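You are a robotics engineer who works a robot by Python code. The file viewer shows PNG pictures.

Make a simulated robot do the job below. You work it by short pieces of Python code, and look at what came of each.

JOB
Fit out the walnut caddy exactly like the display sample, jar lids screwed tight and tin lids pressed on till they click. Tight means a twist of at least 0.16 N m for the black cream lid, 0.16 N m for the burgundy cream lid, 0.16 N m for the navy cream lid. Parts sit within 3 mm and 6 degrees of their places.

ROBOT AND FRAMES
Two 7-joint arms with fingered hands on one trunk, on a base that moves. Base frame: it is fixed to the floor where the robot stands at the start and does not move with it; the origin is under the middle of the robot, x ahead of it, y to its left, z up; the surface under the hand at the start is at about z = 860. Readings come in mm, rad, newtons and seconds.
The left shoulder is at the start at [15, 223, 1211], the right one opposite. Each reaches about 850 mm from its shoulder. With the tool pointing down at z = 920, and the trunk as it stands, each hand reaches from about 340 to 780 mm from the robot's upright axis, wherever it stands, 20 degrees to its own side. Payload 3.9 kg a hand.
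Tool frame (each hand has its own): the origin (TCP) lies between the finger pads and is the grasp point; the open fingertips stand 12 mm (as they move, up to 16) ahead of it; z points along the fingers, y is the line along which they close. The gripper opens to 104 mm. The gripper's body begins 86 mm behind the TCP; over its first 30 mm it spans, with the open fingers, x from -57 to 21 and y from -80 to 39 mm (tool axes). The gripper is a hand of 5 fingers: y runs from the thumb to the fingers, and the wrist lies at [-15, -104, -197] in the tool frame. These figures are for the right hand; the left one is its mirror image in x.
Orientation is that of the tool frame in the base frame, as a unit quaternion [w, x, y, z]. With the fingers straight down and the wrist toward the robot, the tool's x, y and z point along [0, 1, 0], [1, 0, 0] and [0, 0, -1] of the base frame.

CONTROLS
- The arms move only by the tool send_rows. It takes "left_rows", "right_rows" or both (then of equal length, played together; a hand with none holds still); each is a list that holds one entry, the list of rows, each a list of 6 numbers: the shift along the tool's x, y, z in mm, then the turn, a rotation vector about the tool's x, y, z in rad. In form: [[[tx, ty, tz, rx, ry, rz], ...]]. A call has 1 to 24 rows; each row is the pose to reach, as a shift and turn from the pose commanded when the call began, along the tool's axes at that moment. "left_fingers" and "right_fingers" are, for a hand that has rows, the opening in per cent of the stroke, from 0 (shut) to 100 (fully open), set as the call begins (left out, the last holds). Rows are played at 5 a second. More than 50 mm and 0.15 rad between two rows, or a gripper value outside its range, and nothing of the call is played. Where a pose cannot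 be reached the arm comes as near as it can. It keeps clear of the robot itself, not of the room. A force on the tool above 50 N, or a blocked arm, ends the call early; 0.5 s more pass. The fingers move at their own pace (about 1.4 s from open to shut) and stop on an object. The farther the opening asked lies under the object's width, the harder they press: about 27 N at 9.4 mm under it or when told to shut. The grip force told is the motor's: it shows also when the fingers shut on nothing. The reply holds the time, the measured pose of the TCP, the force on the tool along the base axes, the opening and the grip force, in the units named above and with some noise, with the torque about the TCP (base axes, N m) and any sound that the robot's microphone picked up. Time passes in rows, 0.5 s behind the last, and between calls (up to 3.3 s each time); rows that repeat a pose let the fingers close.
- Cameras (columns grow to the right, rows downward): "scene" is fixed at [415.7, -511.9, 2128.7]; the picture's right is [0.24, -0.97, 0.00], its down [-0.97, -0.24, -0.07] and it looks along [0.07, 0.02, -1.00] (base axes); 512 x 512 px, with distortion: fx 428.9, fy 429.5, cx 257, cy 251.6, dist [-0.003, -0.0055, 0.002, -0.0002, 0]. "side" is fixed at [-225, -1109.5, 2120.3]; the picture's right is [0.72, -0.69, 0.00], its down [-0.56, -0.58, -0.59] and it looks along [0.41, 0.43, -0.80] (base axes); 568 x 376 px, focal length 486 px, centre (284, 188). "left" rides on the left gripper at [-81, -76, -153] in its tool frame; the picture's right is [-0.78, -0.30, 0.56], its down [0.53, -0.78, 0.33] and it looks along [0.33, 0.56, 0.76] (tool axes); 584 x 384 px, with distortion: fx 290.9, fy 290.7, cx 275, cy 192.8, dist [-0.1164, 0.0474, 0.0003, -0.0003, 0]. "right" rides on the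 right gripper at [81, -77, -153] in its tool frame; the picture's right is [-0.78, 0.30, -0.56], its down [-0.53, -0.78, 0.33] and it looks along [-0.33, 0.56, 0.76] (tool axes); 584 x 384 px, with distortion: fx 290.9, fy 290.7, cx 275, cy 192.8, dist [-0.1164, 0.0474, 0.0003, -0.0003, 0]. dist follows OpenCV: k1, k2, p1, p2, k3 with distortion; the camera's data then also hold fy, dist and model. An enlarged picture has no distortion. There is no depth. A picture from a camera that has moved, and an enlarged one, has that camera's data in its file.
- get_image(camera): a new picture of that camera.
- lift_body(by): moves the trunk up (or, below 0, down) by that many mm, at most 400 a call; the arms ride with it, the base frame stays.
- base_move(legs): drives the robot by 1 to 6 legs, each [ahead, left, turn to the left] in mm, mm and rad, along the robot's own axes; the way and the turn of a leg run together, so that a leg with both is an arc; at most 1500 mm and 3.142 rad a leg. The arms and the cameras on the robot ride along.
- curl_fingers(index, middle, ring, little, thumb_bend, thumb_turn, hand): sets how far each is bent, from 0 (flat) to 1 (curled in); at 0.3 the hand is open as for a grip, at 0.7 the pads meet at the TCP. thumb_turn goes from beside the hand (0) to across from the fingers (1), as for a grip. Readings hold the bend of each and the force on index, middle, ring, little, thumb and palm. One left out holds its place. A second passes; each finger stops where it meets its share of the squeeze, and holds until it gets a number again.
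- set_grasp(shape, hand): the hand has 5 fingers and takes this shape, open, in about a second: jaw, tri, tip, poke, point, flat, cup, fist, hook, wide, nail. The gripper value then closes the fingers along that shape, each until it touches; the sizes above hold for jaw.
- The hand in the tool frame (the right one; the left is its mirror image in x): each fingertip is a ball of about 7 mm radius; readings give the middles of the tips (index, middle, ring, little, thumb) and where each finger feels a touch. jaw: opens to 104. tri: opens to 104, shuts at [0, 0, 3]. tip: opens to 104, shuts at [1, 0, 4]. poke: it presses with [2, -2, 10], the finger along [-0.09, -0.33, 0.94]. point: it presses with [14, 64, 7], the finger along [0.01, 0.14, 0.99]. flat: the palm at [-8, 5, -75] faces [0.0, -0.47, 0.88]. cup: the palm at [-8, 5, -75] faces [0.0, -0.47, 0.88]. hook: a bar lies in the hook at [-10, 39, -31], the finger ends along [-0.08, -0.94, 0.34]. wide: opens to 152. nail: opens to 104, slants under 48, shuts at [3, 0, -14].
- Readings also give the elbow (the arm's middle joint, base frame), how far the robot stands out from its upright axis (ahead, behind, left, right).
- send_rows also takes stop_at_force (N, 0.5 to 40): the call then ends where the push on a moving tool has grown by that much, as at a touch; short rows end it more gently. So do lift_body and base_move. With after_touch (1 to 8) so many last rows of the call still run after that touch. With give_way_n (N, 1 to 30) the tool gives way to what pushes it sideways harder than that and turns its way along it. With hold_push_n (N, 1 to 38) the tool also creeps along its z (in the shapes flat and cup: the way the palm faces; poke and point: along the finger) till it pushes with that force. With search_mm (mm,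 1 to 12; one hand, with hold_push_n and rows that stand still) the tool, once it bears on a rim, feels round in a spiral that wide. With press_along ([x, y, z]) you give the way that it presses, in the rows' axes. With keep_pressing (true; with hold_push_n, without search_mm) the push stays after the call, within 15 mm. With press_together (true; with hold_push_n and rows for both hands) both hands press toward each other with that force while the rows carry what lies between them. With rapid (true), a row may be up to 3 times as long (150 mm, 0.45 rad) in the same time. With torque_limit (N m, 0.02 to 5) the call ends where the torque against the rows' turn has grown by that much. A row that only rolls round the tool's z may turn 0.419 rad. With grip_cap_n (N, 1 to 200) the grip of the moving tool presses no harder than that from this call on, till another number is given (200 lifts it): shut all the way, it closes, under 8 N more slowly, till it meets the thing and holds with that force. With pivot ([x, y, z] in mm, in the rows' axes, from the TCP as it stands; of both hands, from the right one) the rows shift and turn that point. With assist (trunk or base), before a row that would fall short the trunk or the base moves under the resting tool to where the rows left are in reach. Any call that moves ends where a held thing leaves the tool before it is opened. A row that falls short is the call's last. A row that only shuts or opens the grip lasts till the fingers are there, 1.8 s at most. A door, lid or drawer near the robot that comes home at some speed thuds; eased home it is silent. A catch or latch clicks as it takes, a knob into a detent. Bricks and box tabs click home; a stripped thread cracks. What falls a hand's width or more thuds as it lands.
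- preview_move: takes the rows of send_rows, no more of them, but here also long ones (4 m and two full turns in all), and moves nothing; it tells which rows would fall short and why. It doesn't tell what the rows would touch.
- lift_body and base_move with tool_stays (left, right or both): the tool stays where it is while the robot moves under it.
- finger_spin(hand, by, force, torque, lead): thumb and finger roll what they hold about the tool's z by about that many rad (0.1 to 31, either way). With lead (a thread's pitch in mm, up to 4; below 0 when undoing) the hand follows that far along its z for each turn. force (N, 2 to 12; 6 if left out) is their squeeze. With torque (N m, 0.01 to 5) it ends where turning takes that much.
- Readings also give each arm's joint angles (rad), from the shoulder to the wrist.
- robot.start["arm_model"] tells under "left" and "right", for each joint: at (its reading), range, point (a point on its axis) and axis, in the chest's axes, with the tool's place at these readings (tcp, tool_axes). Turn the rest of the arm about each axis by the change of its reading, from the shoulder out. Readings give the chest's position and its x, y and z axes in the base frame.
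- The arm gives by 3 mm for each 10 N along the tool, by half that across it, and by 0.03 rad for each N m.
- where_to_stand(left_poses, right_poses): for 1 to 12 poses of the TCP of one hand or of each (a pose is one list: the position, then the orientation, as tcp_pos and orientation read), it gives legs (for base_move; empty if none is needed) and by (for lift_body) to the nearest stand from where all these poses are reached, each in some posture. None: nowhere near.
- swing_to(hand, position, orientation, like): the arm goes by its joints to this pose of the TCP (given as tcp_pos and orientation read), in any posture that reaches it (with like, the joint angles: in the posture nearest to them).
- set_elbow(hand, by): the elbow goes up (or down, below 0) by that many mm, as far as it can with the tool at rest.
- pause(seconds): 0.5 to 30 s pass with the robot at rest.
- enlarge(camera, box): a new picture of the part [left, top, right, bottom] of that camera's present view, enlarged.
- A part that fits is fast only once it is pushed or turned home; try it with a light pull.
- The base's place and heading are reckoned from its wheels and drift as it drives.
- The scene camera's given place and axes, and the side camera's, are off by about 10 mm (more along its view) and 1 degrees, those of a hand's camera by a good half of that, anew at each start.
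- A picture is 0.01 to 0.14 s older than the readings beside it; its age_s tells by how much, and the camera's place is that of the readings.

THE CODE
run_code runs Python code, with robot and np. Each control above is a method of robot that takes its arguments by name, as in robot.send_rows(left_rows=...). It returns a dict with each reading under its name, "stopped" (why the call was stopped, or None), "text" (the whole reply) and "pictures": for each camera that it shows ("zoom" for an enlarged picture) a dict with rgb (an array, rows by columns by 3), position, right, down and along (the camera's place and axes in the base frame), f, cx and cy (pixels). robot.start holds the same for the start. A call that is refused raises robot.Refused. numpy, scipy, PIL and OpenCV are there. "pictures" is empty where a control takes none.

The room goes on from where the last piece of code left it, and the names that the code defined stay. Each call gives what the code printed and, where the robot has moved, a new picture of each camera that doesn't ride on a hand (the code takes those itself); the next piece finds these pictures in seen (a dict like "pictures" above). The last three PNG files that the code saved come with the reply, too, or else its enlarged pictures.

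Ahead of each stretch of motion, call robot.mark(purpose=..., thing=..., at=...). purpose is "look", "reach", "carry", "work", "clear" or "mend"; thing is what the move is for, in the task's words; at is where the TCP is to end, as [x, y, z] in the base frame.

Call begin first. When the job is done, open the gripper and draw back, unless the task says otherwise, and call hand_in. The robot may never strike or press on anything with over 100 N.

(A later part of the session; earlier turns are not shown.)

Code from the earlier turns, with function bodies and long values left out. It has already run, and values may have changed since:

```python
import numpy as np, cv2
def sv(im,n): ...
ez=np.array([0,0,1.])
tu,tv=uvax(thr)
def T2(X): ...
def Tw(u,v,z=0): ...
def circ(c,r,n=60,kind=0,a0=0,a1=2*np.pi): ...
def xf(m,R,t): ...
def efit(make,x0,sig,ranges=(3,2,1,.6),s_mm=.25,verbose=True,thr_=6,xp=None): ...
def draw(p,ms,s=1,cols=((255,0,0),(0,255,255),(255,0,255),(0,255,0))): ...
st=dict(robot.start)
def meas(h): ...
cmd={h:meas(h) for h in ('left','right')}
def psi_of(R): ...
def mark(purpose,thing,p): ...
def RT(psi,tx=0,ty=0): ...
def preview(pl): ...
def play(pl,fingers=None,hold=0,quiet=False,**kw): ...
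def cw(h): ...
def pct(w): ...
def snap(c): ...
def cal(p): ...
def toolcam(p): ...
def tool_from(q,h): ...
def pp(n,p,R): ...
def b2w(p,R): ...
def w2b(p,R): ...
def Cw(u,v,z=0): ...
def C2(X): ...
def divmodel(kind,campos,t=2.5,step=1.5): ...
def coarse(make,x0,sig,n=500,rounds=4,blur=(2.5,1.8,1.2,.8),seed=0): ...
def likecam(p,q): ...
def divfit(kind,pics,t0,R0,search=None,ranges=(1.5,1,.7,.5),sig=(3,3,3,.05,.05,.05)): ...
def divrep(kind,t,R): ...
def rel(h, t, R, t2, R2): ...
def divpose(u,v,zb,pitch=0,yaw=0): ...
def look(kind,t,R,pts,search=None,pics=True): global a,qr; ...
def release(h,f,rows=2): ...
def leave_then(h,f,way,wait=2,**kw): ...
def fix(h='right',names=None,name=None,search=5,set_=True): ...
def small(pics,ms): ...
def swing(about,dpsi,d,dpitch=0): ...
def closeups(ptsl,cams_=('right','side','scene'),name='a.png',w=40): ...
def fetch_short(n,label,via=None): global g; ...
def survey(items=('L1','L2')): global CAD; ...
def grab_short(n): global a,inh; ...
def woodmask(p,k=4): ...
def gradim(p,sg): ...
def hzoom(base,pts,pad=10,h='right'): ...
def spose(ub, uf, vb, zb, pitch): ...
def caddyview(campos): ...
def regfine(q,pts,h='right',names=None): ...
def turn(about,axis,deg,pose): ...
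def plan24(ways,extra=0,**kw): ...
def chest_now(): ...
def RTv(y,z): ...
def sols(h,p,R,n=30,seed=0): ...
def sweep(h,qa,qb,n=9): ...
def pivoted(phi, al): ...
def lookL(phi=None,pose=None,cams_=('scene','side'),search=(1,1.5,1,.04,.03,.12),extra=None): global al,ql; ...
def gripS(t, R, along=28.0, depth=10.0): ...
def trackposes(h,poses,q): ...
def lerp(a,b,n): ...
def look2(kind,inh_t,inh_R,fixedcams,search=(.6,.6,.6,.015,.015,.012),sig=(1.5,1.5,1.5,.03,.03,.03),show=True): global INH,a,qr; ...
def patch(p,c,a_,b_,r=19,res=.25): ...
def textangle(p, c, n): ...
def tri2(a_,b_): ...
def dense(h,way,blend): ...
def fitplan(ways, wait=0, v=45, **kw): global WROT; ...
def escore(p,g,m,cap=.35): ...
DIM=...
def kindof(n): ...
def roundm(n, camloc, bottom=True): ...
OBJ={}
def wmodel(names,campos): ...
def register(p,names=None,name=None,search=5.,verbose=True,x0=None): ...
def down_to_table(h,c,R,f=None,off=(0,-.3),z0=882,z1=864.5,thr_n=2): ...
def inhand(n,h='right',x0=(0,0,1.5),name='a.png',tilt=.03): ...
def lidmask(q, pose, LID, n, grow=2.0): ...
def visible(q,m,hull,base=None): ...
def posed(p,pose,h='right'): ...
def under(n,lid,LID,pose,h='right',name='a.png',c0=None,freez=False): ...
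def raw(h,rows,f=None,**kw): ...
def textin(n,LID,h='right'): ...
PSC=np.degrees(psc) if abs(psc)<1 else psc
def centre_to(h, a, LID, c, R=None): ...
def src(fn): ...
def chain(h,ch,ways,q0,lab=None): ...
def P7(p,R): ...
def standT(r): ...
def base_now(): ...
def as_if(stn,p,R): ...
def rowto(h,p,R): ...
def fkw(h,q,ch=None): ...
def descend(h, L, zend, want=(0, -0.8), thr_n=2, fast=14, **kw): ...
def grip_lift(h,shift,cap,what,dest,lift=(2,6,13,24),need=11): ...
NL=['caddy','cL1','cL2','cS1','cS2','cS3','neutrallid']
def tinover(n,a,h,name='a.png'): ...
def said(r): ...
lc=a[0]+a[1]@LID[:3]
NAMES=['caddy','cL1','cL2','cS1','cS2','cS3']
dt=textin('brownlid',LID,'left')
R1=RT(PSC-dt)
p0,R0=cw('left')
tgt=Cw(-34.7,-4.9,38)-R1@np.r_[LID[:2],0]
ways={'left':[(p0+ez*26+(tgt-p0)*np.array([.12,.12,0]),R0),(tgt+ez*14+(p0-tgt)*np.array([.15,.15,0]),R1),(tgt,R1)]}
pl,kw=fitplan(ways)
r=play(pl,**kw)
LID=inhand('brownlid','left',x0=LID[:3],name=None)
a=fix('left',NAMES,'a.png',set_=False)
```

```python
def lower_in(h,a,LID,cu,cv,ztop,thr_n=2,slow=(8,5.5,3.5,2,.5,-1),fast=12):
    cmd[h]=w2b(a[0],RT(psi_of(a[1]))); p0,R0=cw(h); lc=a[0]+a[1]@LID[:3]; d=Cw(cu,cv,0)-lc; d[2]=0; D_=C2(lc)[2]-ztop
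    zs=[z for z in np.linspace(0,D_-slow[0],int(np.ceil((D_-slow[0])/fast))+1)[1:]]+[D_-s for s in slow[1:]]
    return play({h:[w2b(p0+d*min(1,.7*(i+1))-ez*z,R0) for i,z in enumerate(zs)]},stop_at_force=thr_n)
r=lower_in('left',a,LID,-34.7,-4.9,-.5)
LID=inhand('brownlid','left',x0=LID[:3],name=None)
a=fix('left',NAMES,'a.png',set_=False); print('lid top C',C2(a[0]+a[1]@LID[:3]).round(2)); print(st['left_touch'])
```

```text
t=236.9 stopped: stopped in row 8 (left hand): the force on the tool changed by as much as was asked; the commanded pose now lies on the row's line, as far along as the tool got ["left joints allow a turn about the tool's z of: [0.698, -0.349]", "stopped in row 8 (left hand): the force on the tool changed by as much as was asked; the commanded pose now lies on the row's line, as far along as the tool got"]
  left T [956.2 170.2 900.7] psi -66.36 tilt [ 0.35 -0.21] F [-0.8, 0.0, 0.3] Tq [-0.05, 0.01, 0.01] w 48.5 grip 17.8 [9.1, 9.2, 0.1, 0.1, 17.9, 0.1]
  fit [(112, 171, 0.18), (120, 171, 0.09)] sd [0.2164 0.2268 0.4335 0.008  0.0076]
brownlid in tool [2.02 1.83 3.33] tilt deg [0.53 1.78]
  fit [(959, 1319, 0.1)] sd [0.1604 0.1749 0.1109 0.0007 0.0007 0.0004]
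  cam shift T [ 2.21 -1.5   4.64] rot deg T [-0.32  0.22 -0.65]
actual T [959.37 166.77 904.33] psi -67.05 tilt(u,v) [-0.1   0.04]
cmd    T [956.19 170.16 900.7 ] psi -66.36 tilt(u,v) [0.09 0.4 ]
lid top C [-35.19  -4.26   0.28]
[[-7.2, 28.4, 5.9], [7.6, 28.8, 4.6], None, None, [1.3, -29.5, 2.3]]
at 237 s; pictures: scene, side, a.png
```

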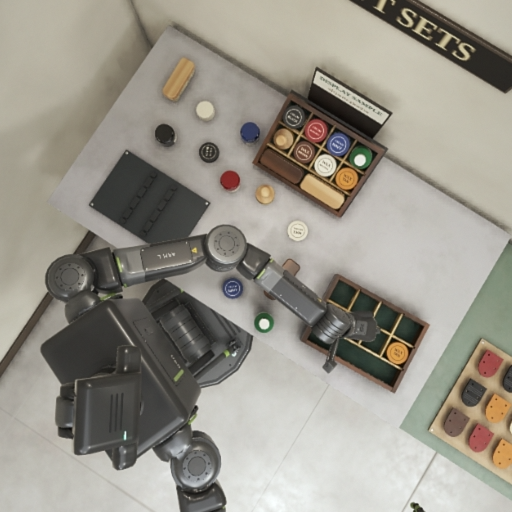

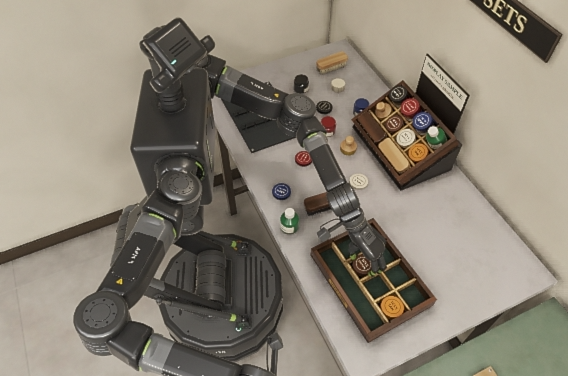

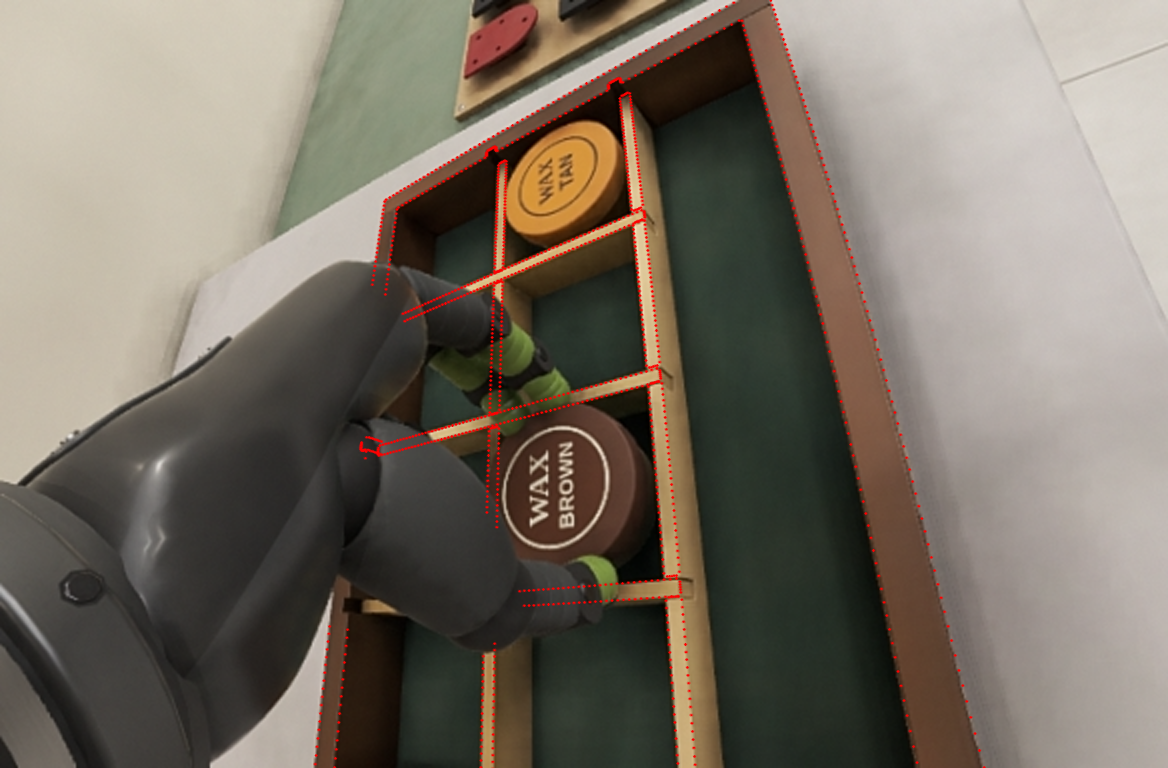

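```python
cmd['left']=w2b(a[0],RT(psi_of(a[1]))); p0,R0=cw('left')
mark('clear','brown wax tin',p0+ez*60)
r=play({'left':[w2b(p0+ez*1,R0)]*3},{'left':pct(64)})
a=fix('left',NAMES,None,set_=True)
L2=inhand('brownlid','left',x0=(2,1.8,9.5),tilt=.05); print('lid top C',C2(a[0]+a[1]@L2[:3]).round(2))
```

```text
t=238.0 stopped: None ["left joints allow a turn about the tool's z of: [0.698, -0.349]"]
  left T [955.3 171.9 901.9] psi -66.36 tilt [ 0.35 -0.1 ] F [-0.2, -0.2, 0.2] Tq [0.01, 0.02, -0.02] w 64.3 grip 0.0 [0.0, 0.1, 0.0, 0.0, 0.0, 0.0]
  fit [(985, 1334, 0.08)] sd [0.1573 0.1701 0.1079 0.0007 0.0007 0.0004]
  cam shift T [ 2.61 -1.76  4.84] rot deg T [-0.28  0.23 -0.58]
actual T [959.11 166.91 905.53] psi -67.02 tilt(u,v) [-0.18  0.07]
cmd    T [959.37 166.77 905.33] psi -67.05 tilt(u,v) [0. 0.]
  fit [(127, 171, 0.14), (131, 171, 0.1)] sd [0.2162 0.2184 0.4443 0.0074 0.0077]
brownlid in tool [2.1  1.59 9.46] tilt deg [ 0.7  -0.13]
lid top C [-35.72  -4.1   -4.64]
at 238 s; pictures: scene, side, a.png
```

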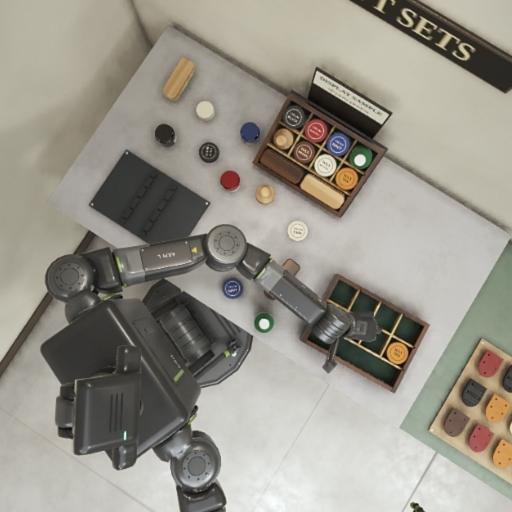

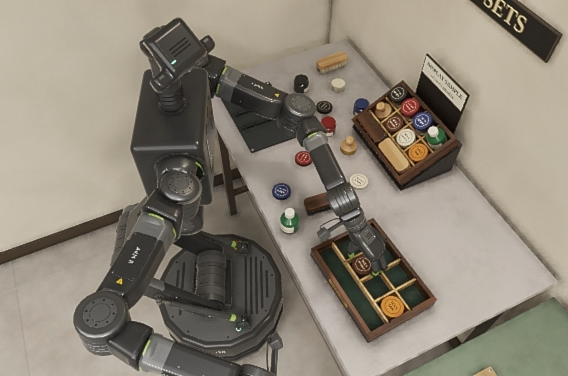

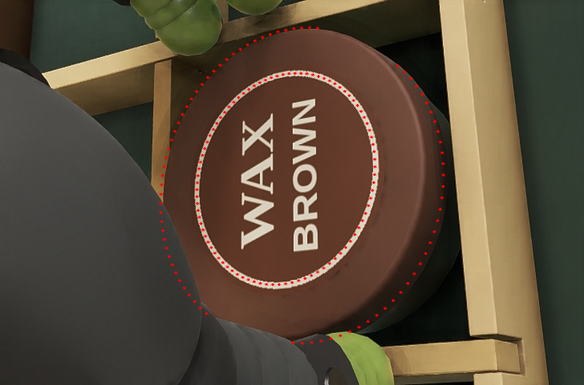

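```python
c=OBJ['neutrallid']; R1=RT(-90); p0,R0=cw('left')
mark('reach','neutral tin lid',c+ez*2)
ways={'left':[(p0+ez*50,R0),(c+ez*75+(p0-c)*np.array([.15,.15,0]),RT(-87)),(c+ez*42,R1)]}
pl,kw=fitplan(ways); print(len(pl['left']),kw); pv=preview({'left':pl['left']+[w2b(c,R1)]})
if 'every row' in pv['text']:
    r=play(pl,{'left':pct(69)},**kw)
    a=fix('left',['neutrallid','caddy','redlid','navylid'],'b.png',search=6,set_=False); pp('meas',*b2w(*meas('left')))
    L=inhand('neutrallid','left',x0=a[1].T@(c-a[0]))
```

```text
12 {}
preview 13 rows: every row is in reach
left fingertips at the last pose, as now bent (base frame): [[595.0, -623.0, 862.0], [612.0, -628.0, 862.0], [642.0, -589.0, 928.0], [653.0, -592.0, 933.0], [629.0, -549.0, 863.0]]
t=241.0 stopped: None ["left joints allow a turn about the tool's z of: [1.571, -3.491]"]
  left T [676.3 325.4 904.1] psi -89.37 tilt [ 0.17 -0.38] F [0.1, 0.5, 0.8] Tq [0.01, 0.0, -0.01] w 69.2 grip 0.0 [0.0, 0.0, 0.1, 0.0, 0.1, 0.0]
  fit [(153, 389, 0.44)] sd [0.482  0.5404 0.4786 0.0019 0.0019 0.001 ]
  cam shift T [ 2.14 -0.78  2.34] rot deg T [-0.01  0.11 -0.13]
actual T [678.23 323.87 906.67] psi -89.44 tilt(u,v) [0.27 0.34]
cmd    T [680.68 325.15 907.6 ] psi -90.00 tilt(u,v) [0. 0.]
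meas T [676.26 325.41 904.1 ] psi -89.37 tilt(u,v) [0.3  0.28]
  fit [(144, 171, 0.17), (166, 171, 0.1)] sd [0.1631 0.1725 0.4209 0.0074 0.0073]
neutrallid in tool [-0.87  2.03 41.3 ] tilt deg [-0.   -0.81]
at 241 s; pictures: scene, side, b.png, a.png
```

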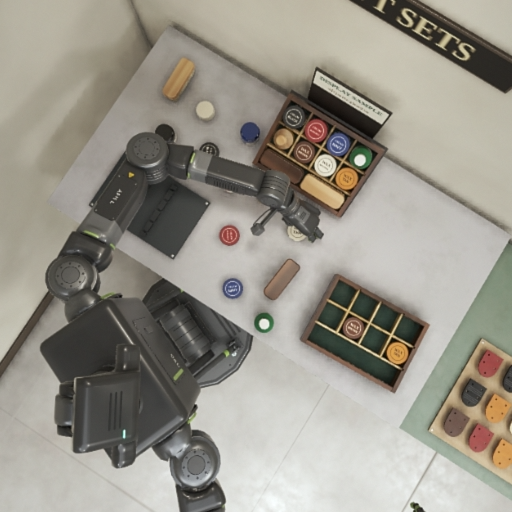

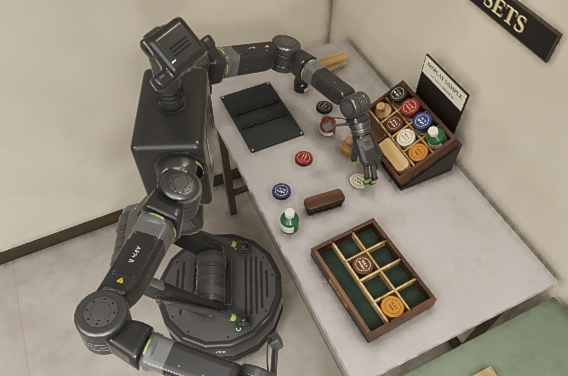

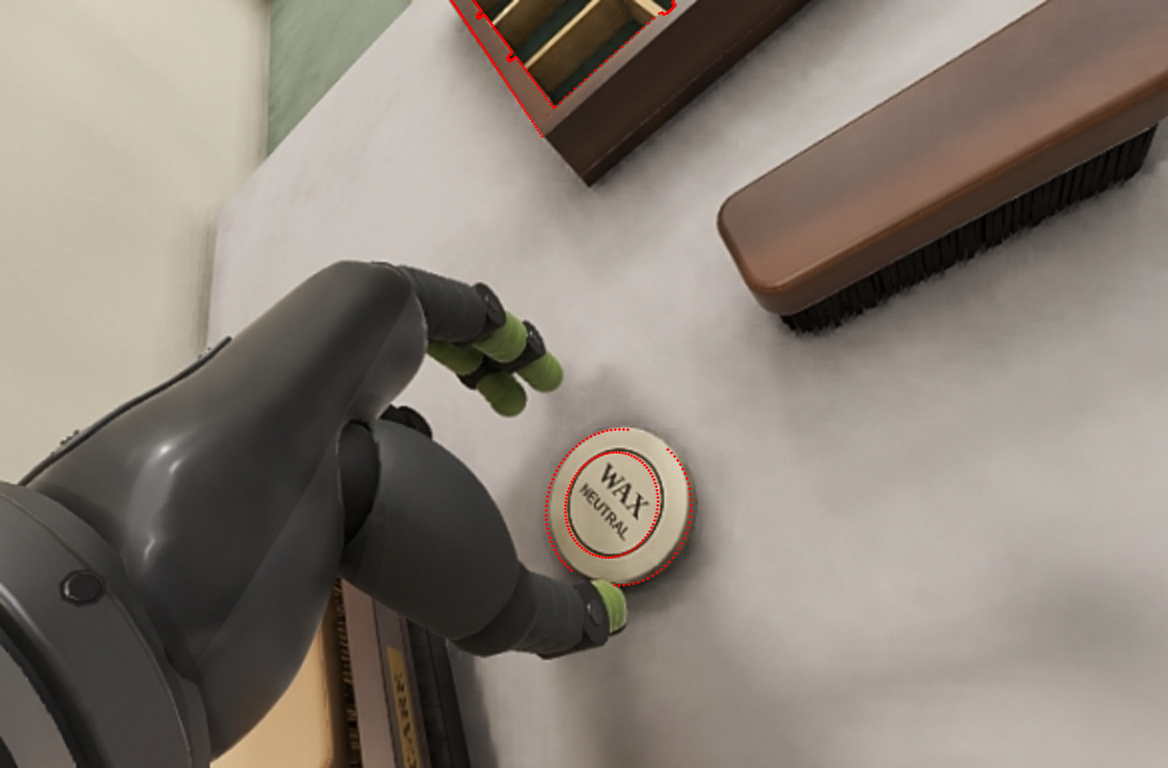

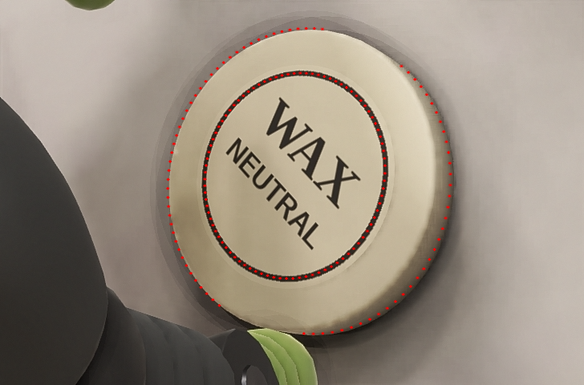

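```python
cmd['left']=w2b(a[0],RT(psi_of(a[1])))
r=descend('left',L,.5,want=(1.2,1.2))
L=inhand('neutrallid','left',x0=(1,1,2.3),name=None)
OBJ.pop('neutrallid',None); tin=OBJ['neutraltin'].copy()
if abs(L[2]-2)<1.8:
    ok=grip_lift('left',(np.clip(L[0]-1.2,-2,2),np.clip(L[1]-1.2,-2,2),0),18,'neutral tin lid',np.r_[tin[:2],886],lift=(2,6,13,24,38))
    LID=inhand('neutrallid','left',x0=(1.2,1.2,2.6)); dt=textin('neutrallid',LID,'left')
```

```text
t=243.6 stopped: stopped in row 7 (left hand): the force on the tool changed by as much as was asked; the commanded pose now lies on the row's line, as far along as the tool got ["left joints allow a turn about the tool's z of: [1.396, -3.491]", "stopped in row 7 (left hand): the force on the tool changed by as much as was asked; the commanded pose now lies on the row's line, as far along as the tool got"]
  left T [676.  324.3 867. ] psi -89.37 tilt [ 0.17 -0.38] F [0.2, 0.0, 0.2] Tq [-0.02, -0.03, 0.0] w 69.1 grip 0.1 [0.1, 0.2, 0.0, 0.0, 0.0, 0.1]
  fit [(132, 171, 0.17), (147, 171, 0.08)] sd [0.1868 0.1935 0.3871 0.0068 0.007 ]
neutrallid in tool [-0.06  0.87  3.07] tilt deg [ 0.79 -0.39]
t=245.1 stopped: None ["left joints allow a turn about the tool's z of: [1.396, -3.491]"]
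  left T [675.7 321.6 866.9] psi -89.48 tilt [ 0.08 -0.24] F [0.7, -0.1, 0.7] Tq [0.06, -0.03, 0.02] w 50.2 grip 18.0 [7.6, 9.3, 0.0, 0.0, 17.7, 0.1]
[[-6.4, 28.3, 3.9], [8.0, 29.7, 3.6], None, None, [0.2, -29.8, 4.1]]
t=246.7 stopped: None ["left joints allow a turn about the tool's z of: [1.571, -3.665]"]
  left T [676.9 322.1 904.9] psi -89.48 tilt [ 0.08 -0.24] F [0.2, 0.4, 0.0] Tq [0.02, 0.01, 0.0] w 50.0 grip 18.3 [7.6, 9.2, 0.0, 0.0, 16.7, 0.1]
[[-6.8, 28.2, 3.9], [8.8, 28.7, 4.2], None, None, [1.6, -29.9, 3.3]]
  fit [(124, 171, 0.19), (116, 171, 0.07)] sd [0.224  0.2334 0.4396 0.0076 0.0075]
neutrallid in tool [2.67 2.27 2.96] tilt deg [ 0.45 -0.87]
text -158.0 score 0.9 psi -89.4
at 247 s; pictures: scene, side, a.png
```

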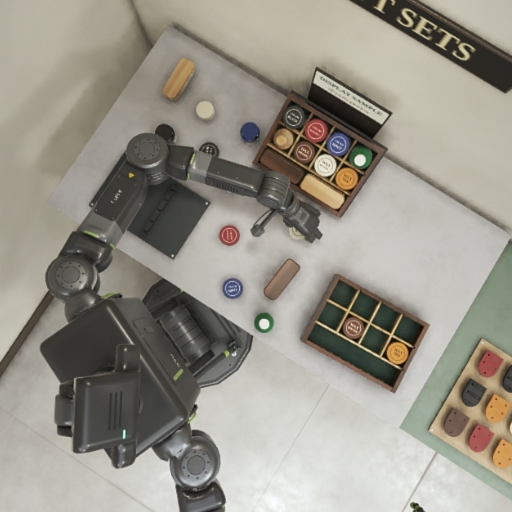

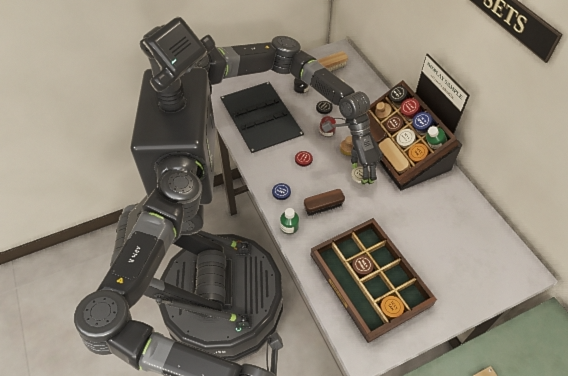

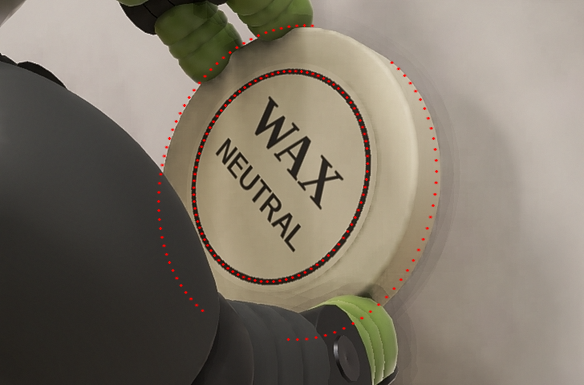

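```python
p0,R0=cw('left'); R1=RT(3)
tgt=np.r_[tin[:2],909]-R1@np.r_[LID[:2],0]
ways={'left':[(Tw(630,305,950),RT(-80)),(Tw(430,320,960),RT(-35)),(Tw(270,455,940),RT(-2)),(tgt,R1)]}
pl,kw=fitplan(ways,blend=60); print(len(pl['left']),kw); pv=preview(pl)
if 'every row' in pv['text']:
    r=play(pl,**kw); print(st['left_touch'],st['left_joint angles'])
    LID=inhand('neutrallid','left',x0=LID[:3],name=None); NL=['navyjar','blacklid','redjar']
    a=fix('left',NL,'b.png',search=6,set_=False); pp('meas',*b2w(*meas('left')))
    x,lc=under('neutraltin','neutrallid',LID,a,'left')
```

```text
16 {}
preview 16 rows: every row is in reach
left fingertips at the last pose, as now bent (base frame): [[930.0, -260.0, 909.0], [936.0, -243.0, 909.0], [904.0, -217.0, 980.0], [907.0, -206.0, 985.0], [869.0, -233.0, 911.0]]
t=251.1 stopped: None ["left joints allow a turn about the tool's z of: [1.745, -2.269]"]
  left T [255.3 483.6 907.3] psi 3.25 tilt [-0.05  0.25] F [0.2, 0.0, 1.0] Tq [0.01, -0.04, 0.0] w 49.4 grip 18.1 [7.4, 9.2, 0.1, 0.1, 16.0, 0.1]
[[-7.0, 27.7, 3.4], [7.7, 28.6, 3.6], None, None, [-0.3, -28.6, 2.8]] [1.197, 1.293, -1.384, 1.576, 0.949, -0.935, 0.934]
  fit [(116, 171, 0.24), (111, 171, 0.08)] sd [0.2396 0.2438 0.4633 0.0078 0.008 ]
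neutrallid in tool [4.4  2.19 3.12] tilt deg [ 0.4  -1.08]
  fit [(60, 164, 0.26)] sd [0.7153 0.6082 0.6101 0.0027 0.0029 0.0029]
  cam shift T [5.03 6.09 0.49] rot deg T [ 0.    0.02 -0.01]
actual T [261.83 488.93 908.54] psi 3.23 tilt(u,v) [-0.11 -0.17]
cmd    T [255.36 484.22 909.  ] psi 3.00 tilt(u,v) [0. 0.]
meas T [255.35 483.57 907.3 ] psi 3.25 tilt(u,v) [-0.22 -0.13]
  fit [(52, 71, 0.29), (57, 71, 0.09)] sd [0.0923 0.1055 0.05  ]
neutraltin T [255.76 484.57 879.8 ] lid top T [257.3  490.87 905.42] shift needed T [-1.54 -6.3 ]
at 251 s; pictures: scene, side, b.png, a.png
```

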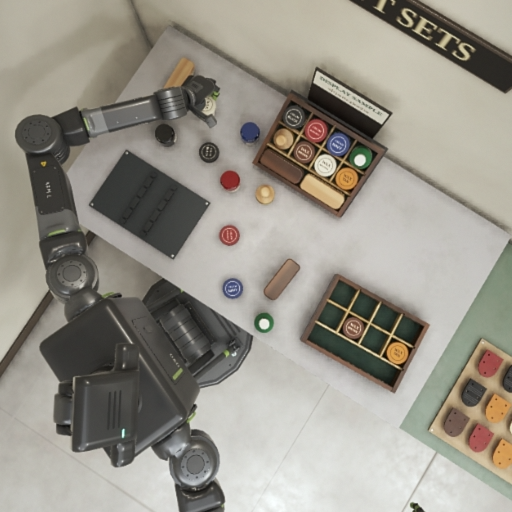

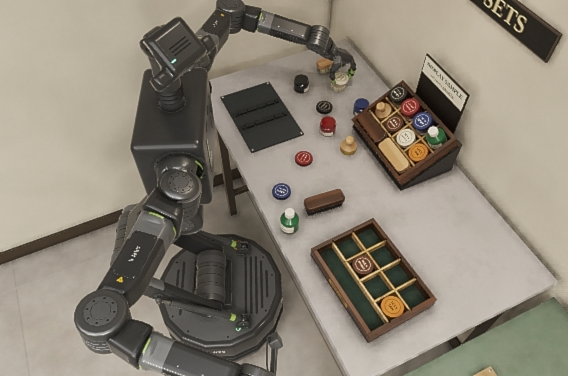

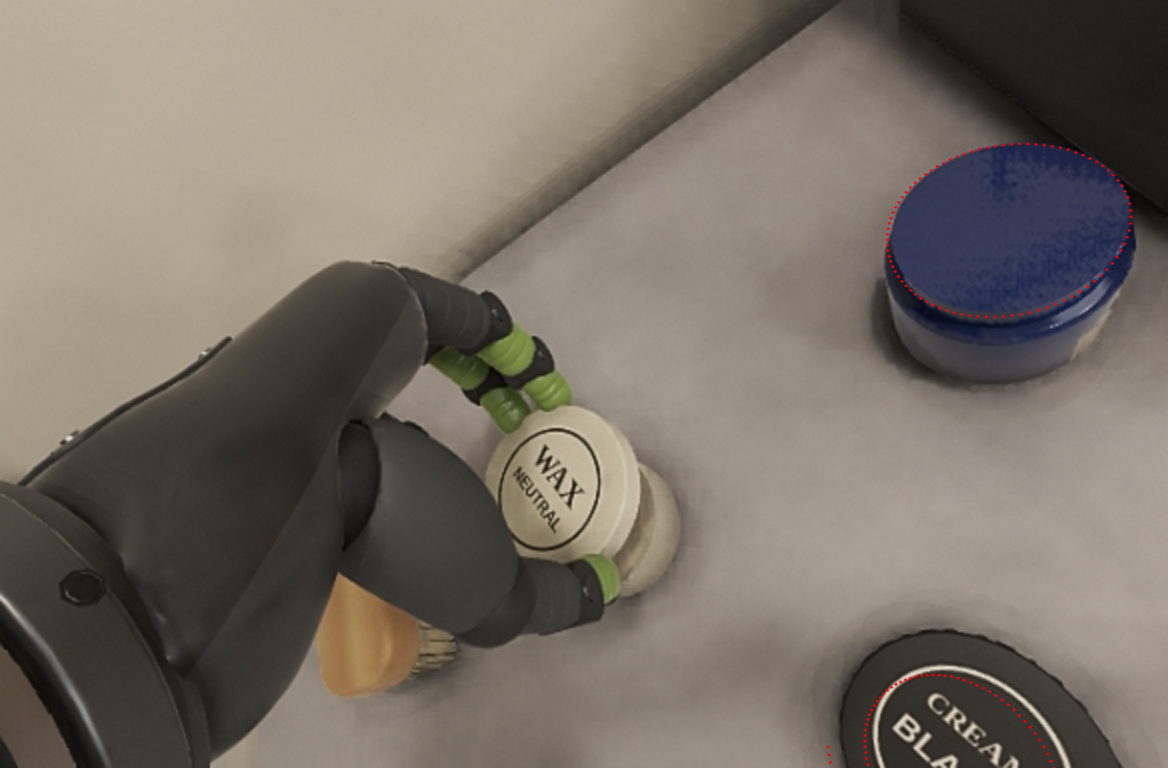

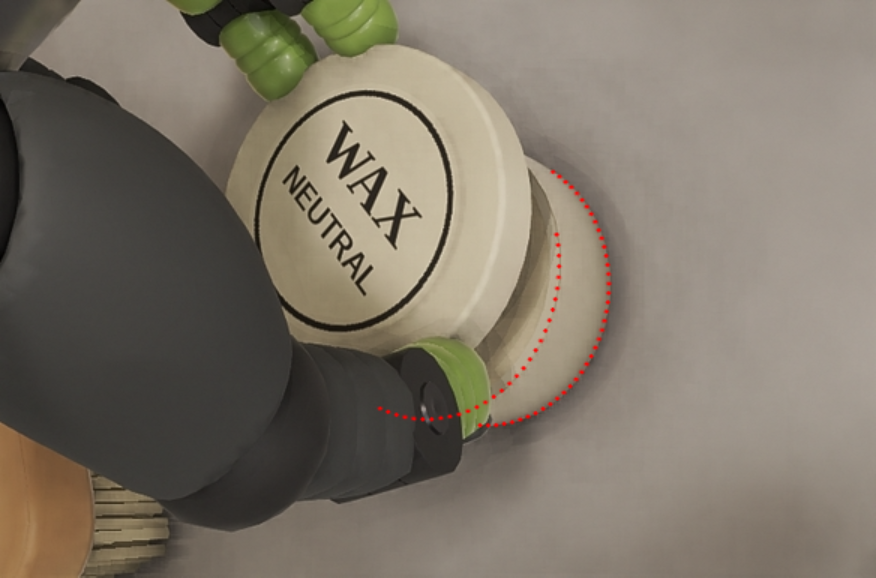

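```python
p=snap('left'); q0=cal(p)
best=None
for off in ([4,4,3.5],[3,6,3.5],[5,2,3.5]):
    q=register(p,['navyjar','blacklid'],search=2.,x0=q0['position']+tu*off[0]+tv*off[1]+ez*off[2],name='b.png'); a2=tool_from(q,'left'); pp('a',*a2)
    x2,lc2=under('neutraltin','neutrallid',LID,a2,'left')
pm=b2w(*meas('left')); a3=(pm[0]+tu*4+tv*4+ez*3.5,pm[1])
x3,lc3=under('neutraltin','neutrallid',LID,a3,'left',name=None)
x4,lc4=under('neutraltin','neutrallid',LID,a3,'left',name=None,freez=True)
```

```text
fit [(92, 164, 0.06)] sd [0.4912 0.5271 0.5369 0.0029 0.0029 0.0024]
  cam shift T [2.58 3.68 4.52] rot deg T [ 0.01 -0.01 -0.01]
a T [259.46 486.55 912.53] psi 3.23 tilt(u,v) [-0.08 -0.16]
  fit [(63, 72, 0.12), (51, 72, 0.2)] sd [0.1043 0.1057 0.05  ]
neutraltin T [252.16 483.65 879.8 ] lid top T [254.94 488.48 909.41] shift needed T [-2.79 -4.83]
  fit [(88, 164, 0.11)] sd [0.4928 0.5403 0.5178 0.0029 0.0029 0.0026]
  cam shift T [2.68 3.88 4.  ] rot deg T [ 0.03 -0.04  0.01]
a T [259.63 486.8  912.  ] psi 3.24 tilt(u,v) [-0.05 -0.13]
  fit [(62, 72, 0.1), (52, 72, 0.19)] sd [0.1024 0.1033 0.05  ]
neutraltin T [252.51 483.78 879.8 ] lid top T [255.1  488.73 908.88] shift needed T [-2.6  -4.96]
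  fit [(91, 164, 0.07)] sd [0.491  0.5271 0.5397 0.0029 0.0029 0.0024]
  cam shift T [2.56 3.68 4.57] rot deg T [ 0.01 -0.01 -0.02]
a T [259.44 486.56 912.59] psi 3.22 tilt(u,v) [-0.08 -0.16]
  fit [(61, 72, 0.11), (52, 72, 0.23)] sd [0.1022 0.1073 0.05  ]
neutraltin T [252.07 483.67 879.8 ] lid top T [254.92 488.49 909.46] shift needed T [-2.85 -4.81]
  fit [(61, 73, 0.13), (60, 73, 0.2)] sd [0.1028 0.1019 0.05  ]
neutraltin T [252.51 484.07 879.8 ] lid top T [254.81 489.51 907.69] shift needed T [-2.31 -5.44]
  fit [(62, 73, 0.14), (59, 73, 0.19)] sd [0.4426 0.2937 1.1686]
neutraltin T [252.49 484.1  879.74] lid top T [254.81 489.51 907.69] shift needed T [-2.33 -5.41]
at 251 s; pictures: b.png, a.png
```

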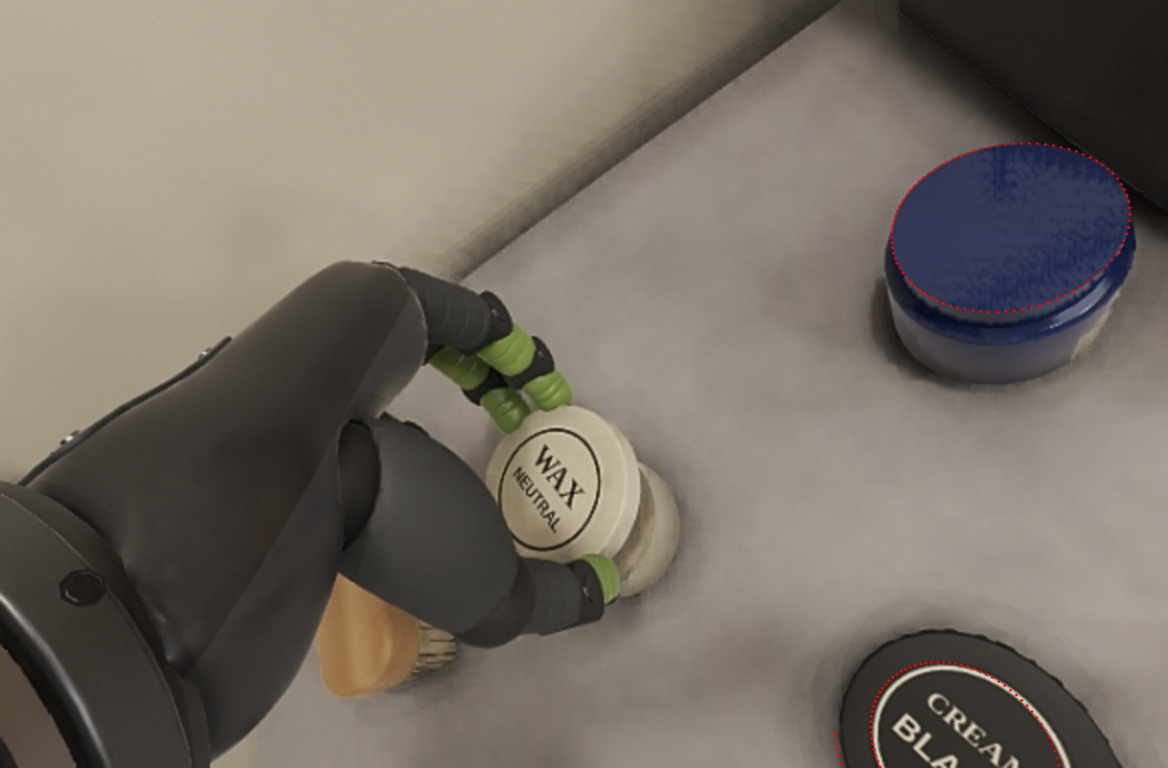

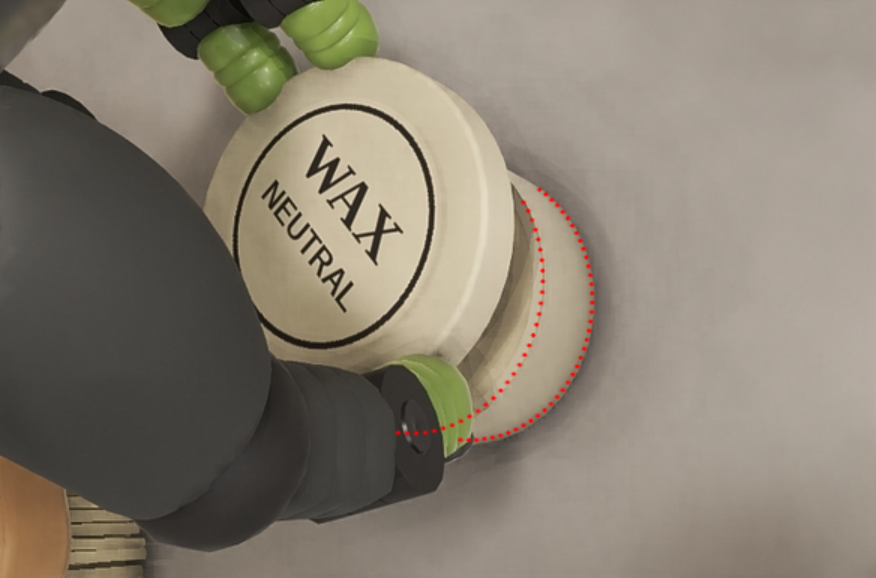

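```python
a=(Tw(259.6,486.8,911.8),pm[1]); x,lc=under('neutraltin','neutrallid',LID,a,'left',name=None); OBJ['neutraltin']=x.copy()
cmd['left']=w2b(a[0],RT(psi_of(a[1]))); p0,R0=cw('left'); d=x-lc+tu*.3; d[2]=0; dz=lc[2]-893
r=play({'left':[w2b(p0+d*.8-ez*dz*.4,R0),w2b(p0+d-ez*dz*.8,R0),w2b(p0+d-ez*dz,R0)]})
LID=inhand('neutrallid','left',x0=LID[:3],name=None)
def footfit(n,lid,LID,pose,h):
    # the tin's foot only, as seen under the lid
    q=posed(snap(h),pose,h); c=OBJ[n].copy(); d=DIM['tin']
    z=hzoom(q,[c+e for e in ([32,32,0],[-32,-32,0],[32,-32,0],[-32,32,0],[0,0,-30])],10,h)
    cl=q['position']-c; a0=np.arctan2(cl[1],cl[0]); m=circ([0,0,-d['h']],d['r'],50,0,a0-1.4,a0+1.4)
    m=m[visible(q,xf(m,np.eye(3),c),lidmask(q,pose,LID,lid))]; mk=lambda x:[(w,xf(m,np.eye(3),x)) for w in (q,z)]
    x=efit(mk,c,(2,2,.05),ranges=(1.5,1,.6,.5)); lc=pose[0]+pose[1]@LID[:3]
    sv(cv2.resize(draw(z,[mk(x)[1][1]],1),None,fx=1.5,fy=1.5),'a.png'); print('foot T',T2(x).round(2),'lid',T2(lc).round(2),'need',(T2(x)-T2(lc))[:2].round(2)); return x,lc
a=cw('left'); a=(a[0],pm[1])
x2,lc=footfit('neutraltin','neutrallid',LID,a,'left')
```

```text
fit [(62, 72, 0.11), (53, 72, 0.22)] sd [0.1032 0.1038 0.05  ]
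neutraltin T [252.44 483.66 879.8 ] lid top T [255.07 488.73 908.69] shift needed T [-2.63 -5.07]
t=252.1 stopped: None ["left joints allow a turn about the tool's z of: [1.745, -2.269]"]
  left T [254.3 478.1 891.5] psi 3.25 tilt [-0.14  0.18] F [0.8, -1.0, 0.1] Tq [-0.01, -0.01, -0.01] w 49.4 grip 17.9 [7.3, 9.3, 0.0, 0.0, 16.0, 0.0]
  fit [(116, 171, 0.23), (112, 171, 0.07)] sd [0.2346 0.2421 0.4569 0.0078 0.008 ]
neutrallid in tool [4.46 2.22 3.18] tilt deg [ 0.34 -1.09]
  fit [(34, 46, 0.33), (40, 46, 0.05)] sd [0.1186 0.1168 0.05  ]
foot T [252.31 483.69 879.8 ] lid [252.68 483.69 892.94] need [-0.37  0.  ]
at 252 s; pictures: scene, side, a.png
```

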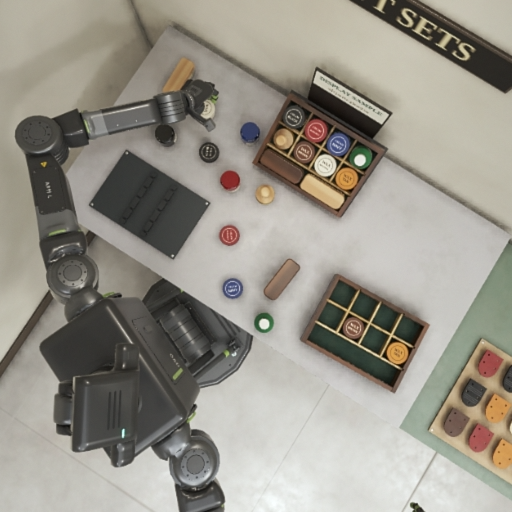

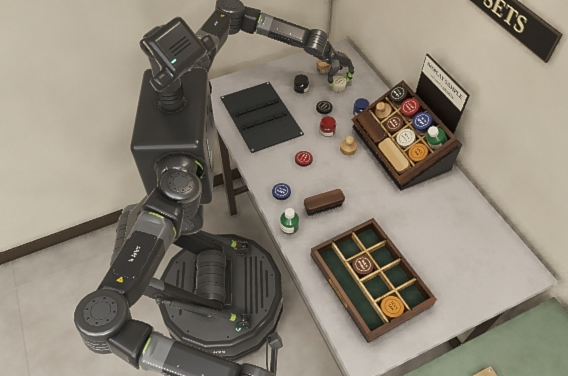

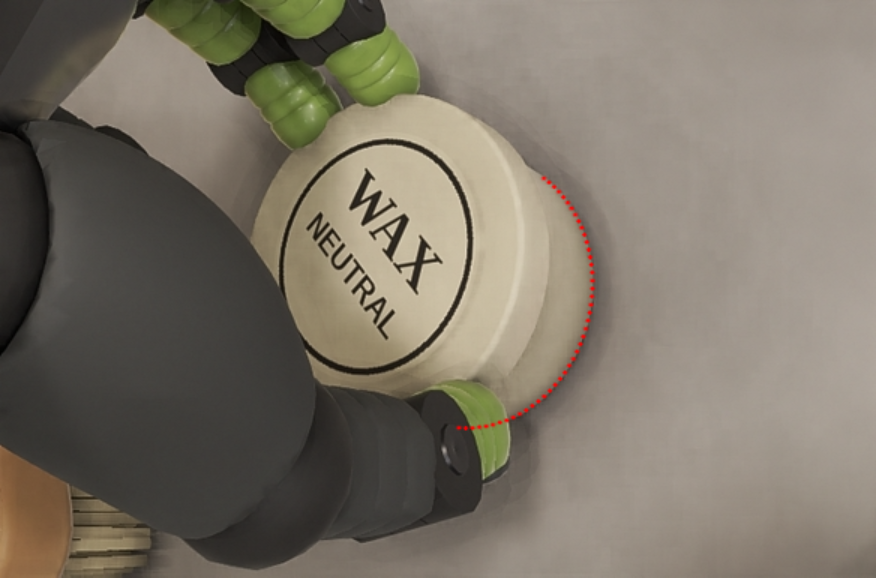

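```python
p0,R0=cw('left'); d=x2-lc; d[2]=0
mark('work','neutral tin lid',np.r_[x[:2],883])
pl=[w2b(p0+d-ez*z,R0) for z in (2.5,4.5,6,7.5,9,10.5,12,13.5,15,16.5,18,19)]
r=play({'left':pl},{'left':0},grip_cap_n=21,stop_at_force=19); said(r)
print(st['left_touch'])
LID=inhand('neutrallid','left',x0=LID[:3]-[0,0,1.5])
pm=b2w(*meas('left')); print('lid top about',(pm[0][2]+3.8-LID[2]).round(1))
```

```text
t=254.8 stopped: None ["left joints allow a turn about the tool's z of: [1.745, -2.269]"]
  left T [255.4 479.3 879.8] psi 3.25 tilt [ 0.3 -0.2] F [0.0, 0.1, 10.4] Tq [0.02, -0.02, 0.0] w 47.2 grip 21.1 [8.4, 11.0, 0.0, 0.0, 20.3, 0.1]

[[-6.7, 27.6, 3.0], [8.6, 28.6, 3.1], None, None, [-0.2, -29.1, 2.4]]
  fit [(104, 171, 0.2), (100, 171, 0.12)] sd [0.2628 0.2857 0.5364 0.0091 0.0088]
neutrallid in tool [5.76 2.85 0.51] tilt deg [0.39 0.88]
lid top about 883.1
at 255 s; pictures: scene, side, a.png
```

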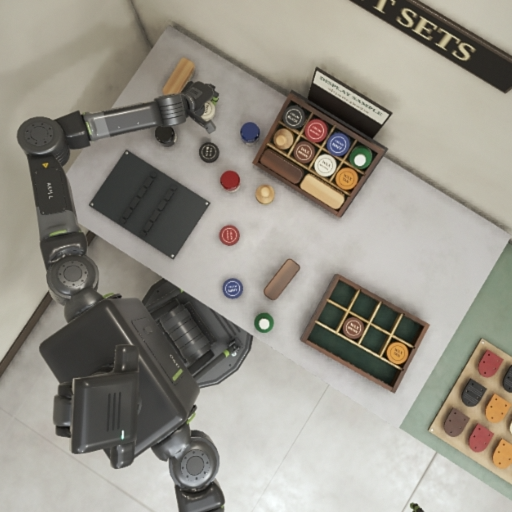

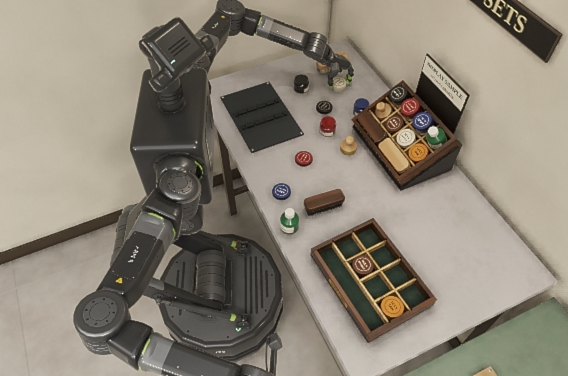

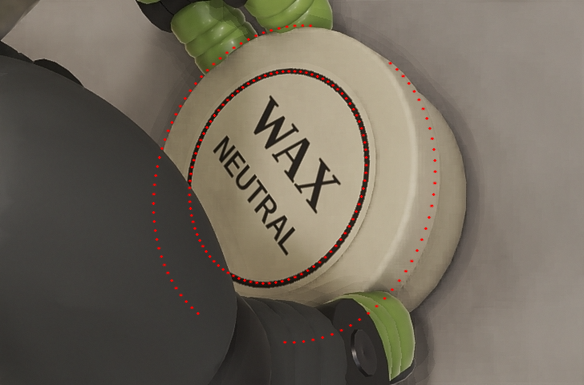

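```python
p=snap('left'); q0=cal(p)
q=register(p,['navyjar','blacklid'],search=2.,x0=q0['position']+tu*3+tv*4+ez*3.8); a=tool_from(q,'left'); print('lid',T2(a[0]+a[1]@LID[:3]).round(2))
p0,R0=cw('left')
r=play({'left':[w2b(p0-ez*z,R0) for z in (1,4,7)]},{'left':0},grip_cap_n=26); said(r)
print(st['left_touch'])
LID=inhand('neutrallid','left',x0=LID[:3]-[0,0,1.])
p=snap('left'); q0=cal(p)
q=register(p,['navyjar','blacklid'],search=2.,x0=q0['position']+tu*3+tv*4+ez*3.8); a=tool_from(q,'left'); print('lid',T2(a[0]+a[1]@LID[:3]).round(2))
```

```text
fit [(93, 165, 0.06)] sd [0.4262 0.4507 0.487  0.0029 0.0029 0.0023]
  cam shift T [2.65 4.13 4.19] rot deg T [-0.02 -0.03  0.  ]
lid [252.09 484.02 884.65]
t=255.7 stopped: None ["left joints allow a turn about the tool's z of: [1.745, -2.269]", 'heard: snap']
  left T [254.6 479.2 879. ] psi 3.25 tilt [ 0.58 -0.57] F [-1.5, 0.4, 18.9] Tq [0.0, -0.07, -0.02] w 45.7 grip 26.0 [10.8, 13.3, 0.0, 0.0, 26.2, 0.0]
heard: snap
[[-6.5, 25.4, 4.0], [8.3, 29.4, 3.2], None, None, [0.6, -28.7, 2.7]]
  fit [(104, 171, 0.2), (102, 171, 0.16)] sd [0.2746 0.2995 0.5612 0.0088 0.009 ]
neutrallid in tool [ 6.08  2.85 -1.26] tilt deg [0.66 0.3 ]
  fit [(91, 159, 0.05)] sd [0.4309 0.441  0.4818 0.0029 0.0028 0.0025]
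  cam shift T [3.21 3.33 4.38] rot deg T [-0.02 -0.01 -0.01]
lid [252.4  484.5  883.74]
at 256 s; pictures: scene, side, a.png
```

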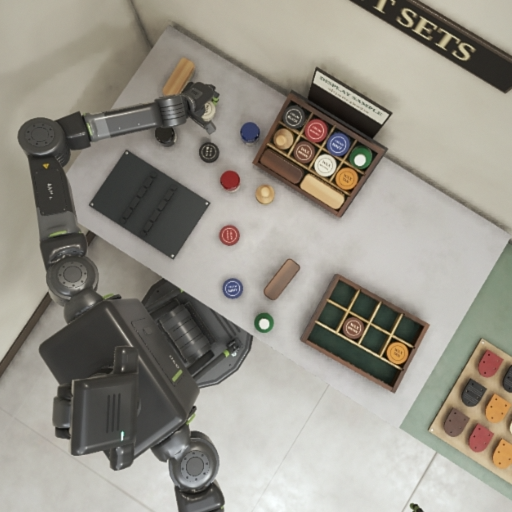

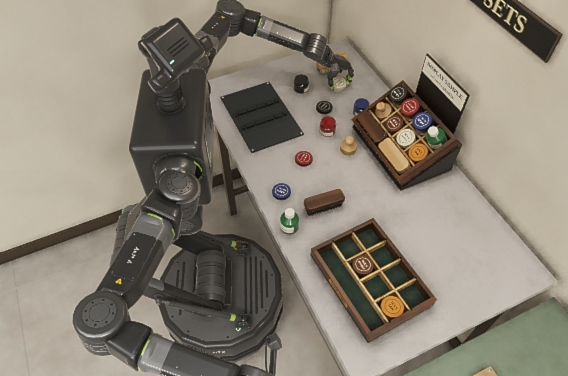

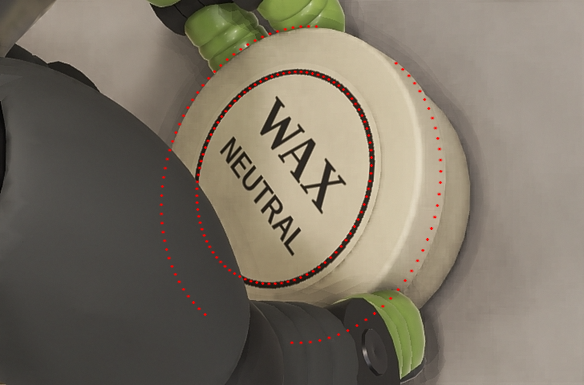

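```python
p0,R0=cw('left'); print('cmd z',p0[2].round(1),'actual z',a[0][2].round(1))
up=a[0][2]-p0[2]+1
lc=a[0]+a[1]@LID[:3]; g=lc-R0@np.array([1.0,1.3,1.0])
mark('reach','neutral wax tin',g)
r=play({'left':[w2b(p0+ez*up*s,R0) for s in (.6,1)]},quiet=True)
p1=cw('left')[0]
r=play({'left':[w2b(p1,R0)]+[w2b(p1+(g-p1)*s,R0) for s in (.4,1)]},{'left':pct(64)})
L=inhand('neutrallid','left',x0=(1.3,1.3,1.))
```

```text
cmd z 870.1 actual z 882.5
t=258.5 stopped: None ["left joints allow a turn about the tool's z of: [1.745, -2.269]"]
  left T [249.3 479.  881.3] psi 3.25 tilt [0. 0.] F [0.1, -0.2, -0.3] Tq [-0.01, 0.02, 0.01] w 63.1 grip 0.2 [0.1, 0.1, 0.1, 0.1, 0.1, 0.0]
  fit [(122, 171, 0.11), (127, 171, 0.13)] sd [0.2257 0.226  0.4387 0.0072 0.0074]
neutrallid in tool [ 2.35 -0.36  0.52] tilt deg [0.33 0.25]
at 258 s; pictures: scene, side, a.png
```

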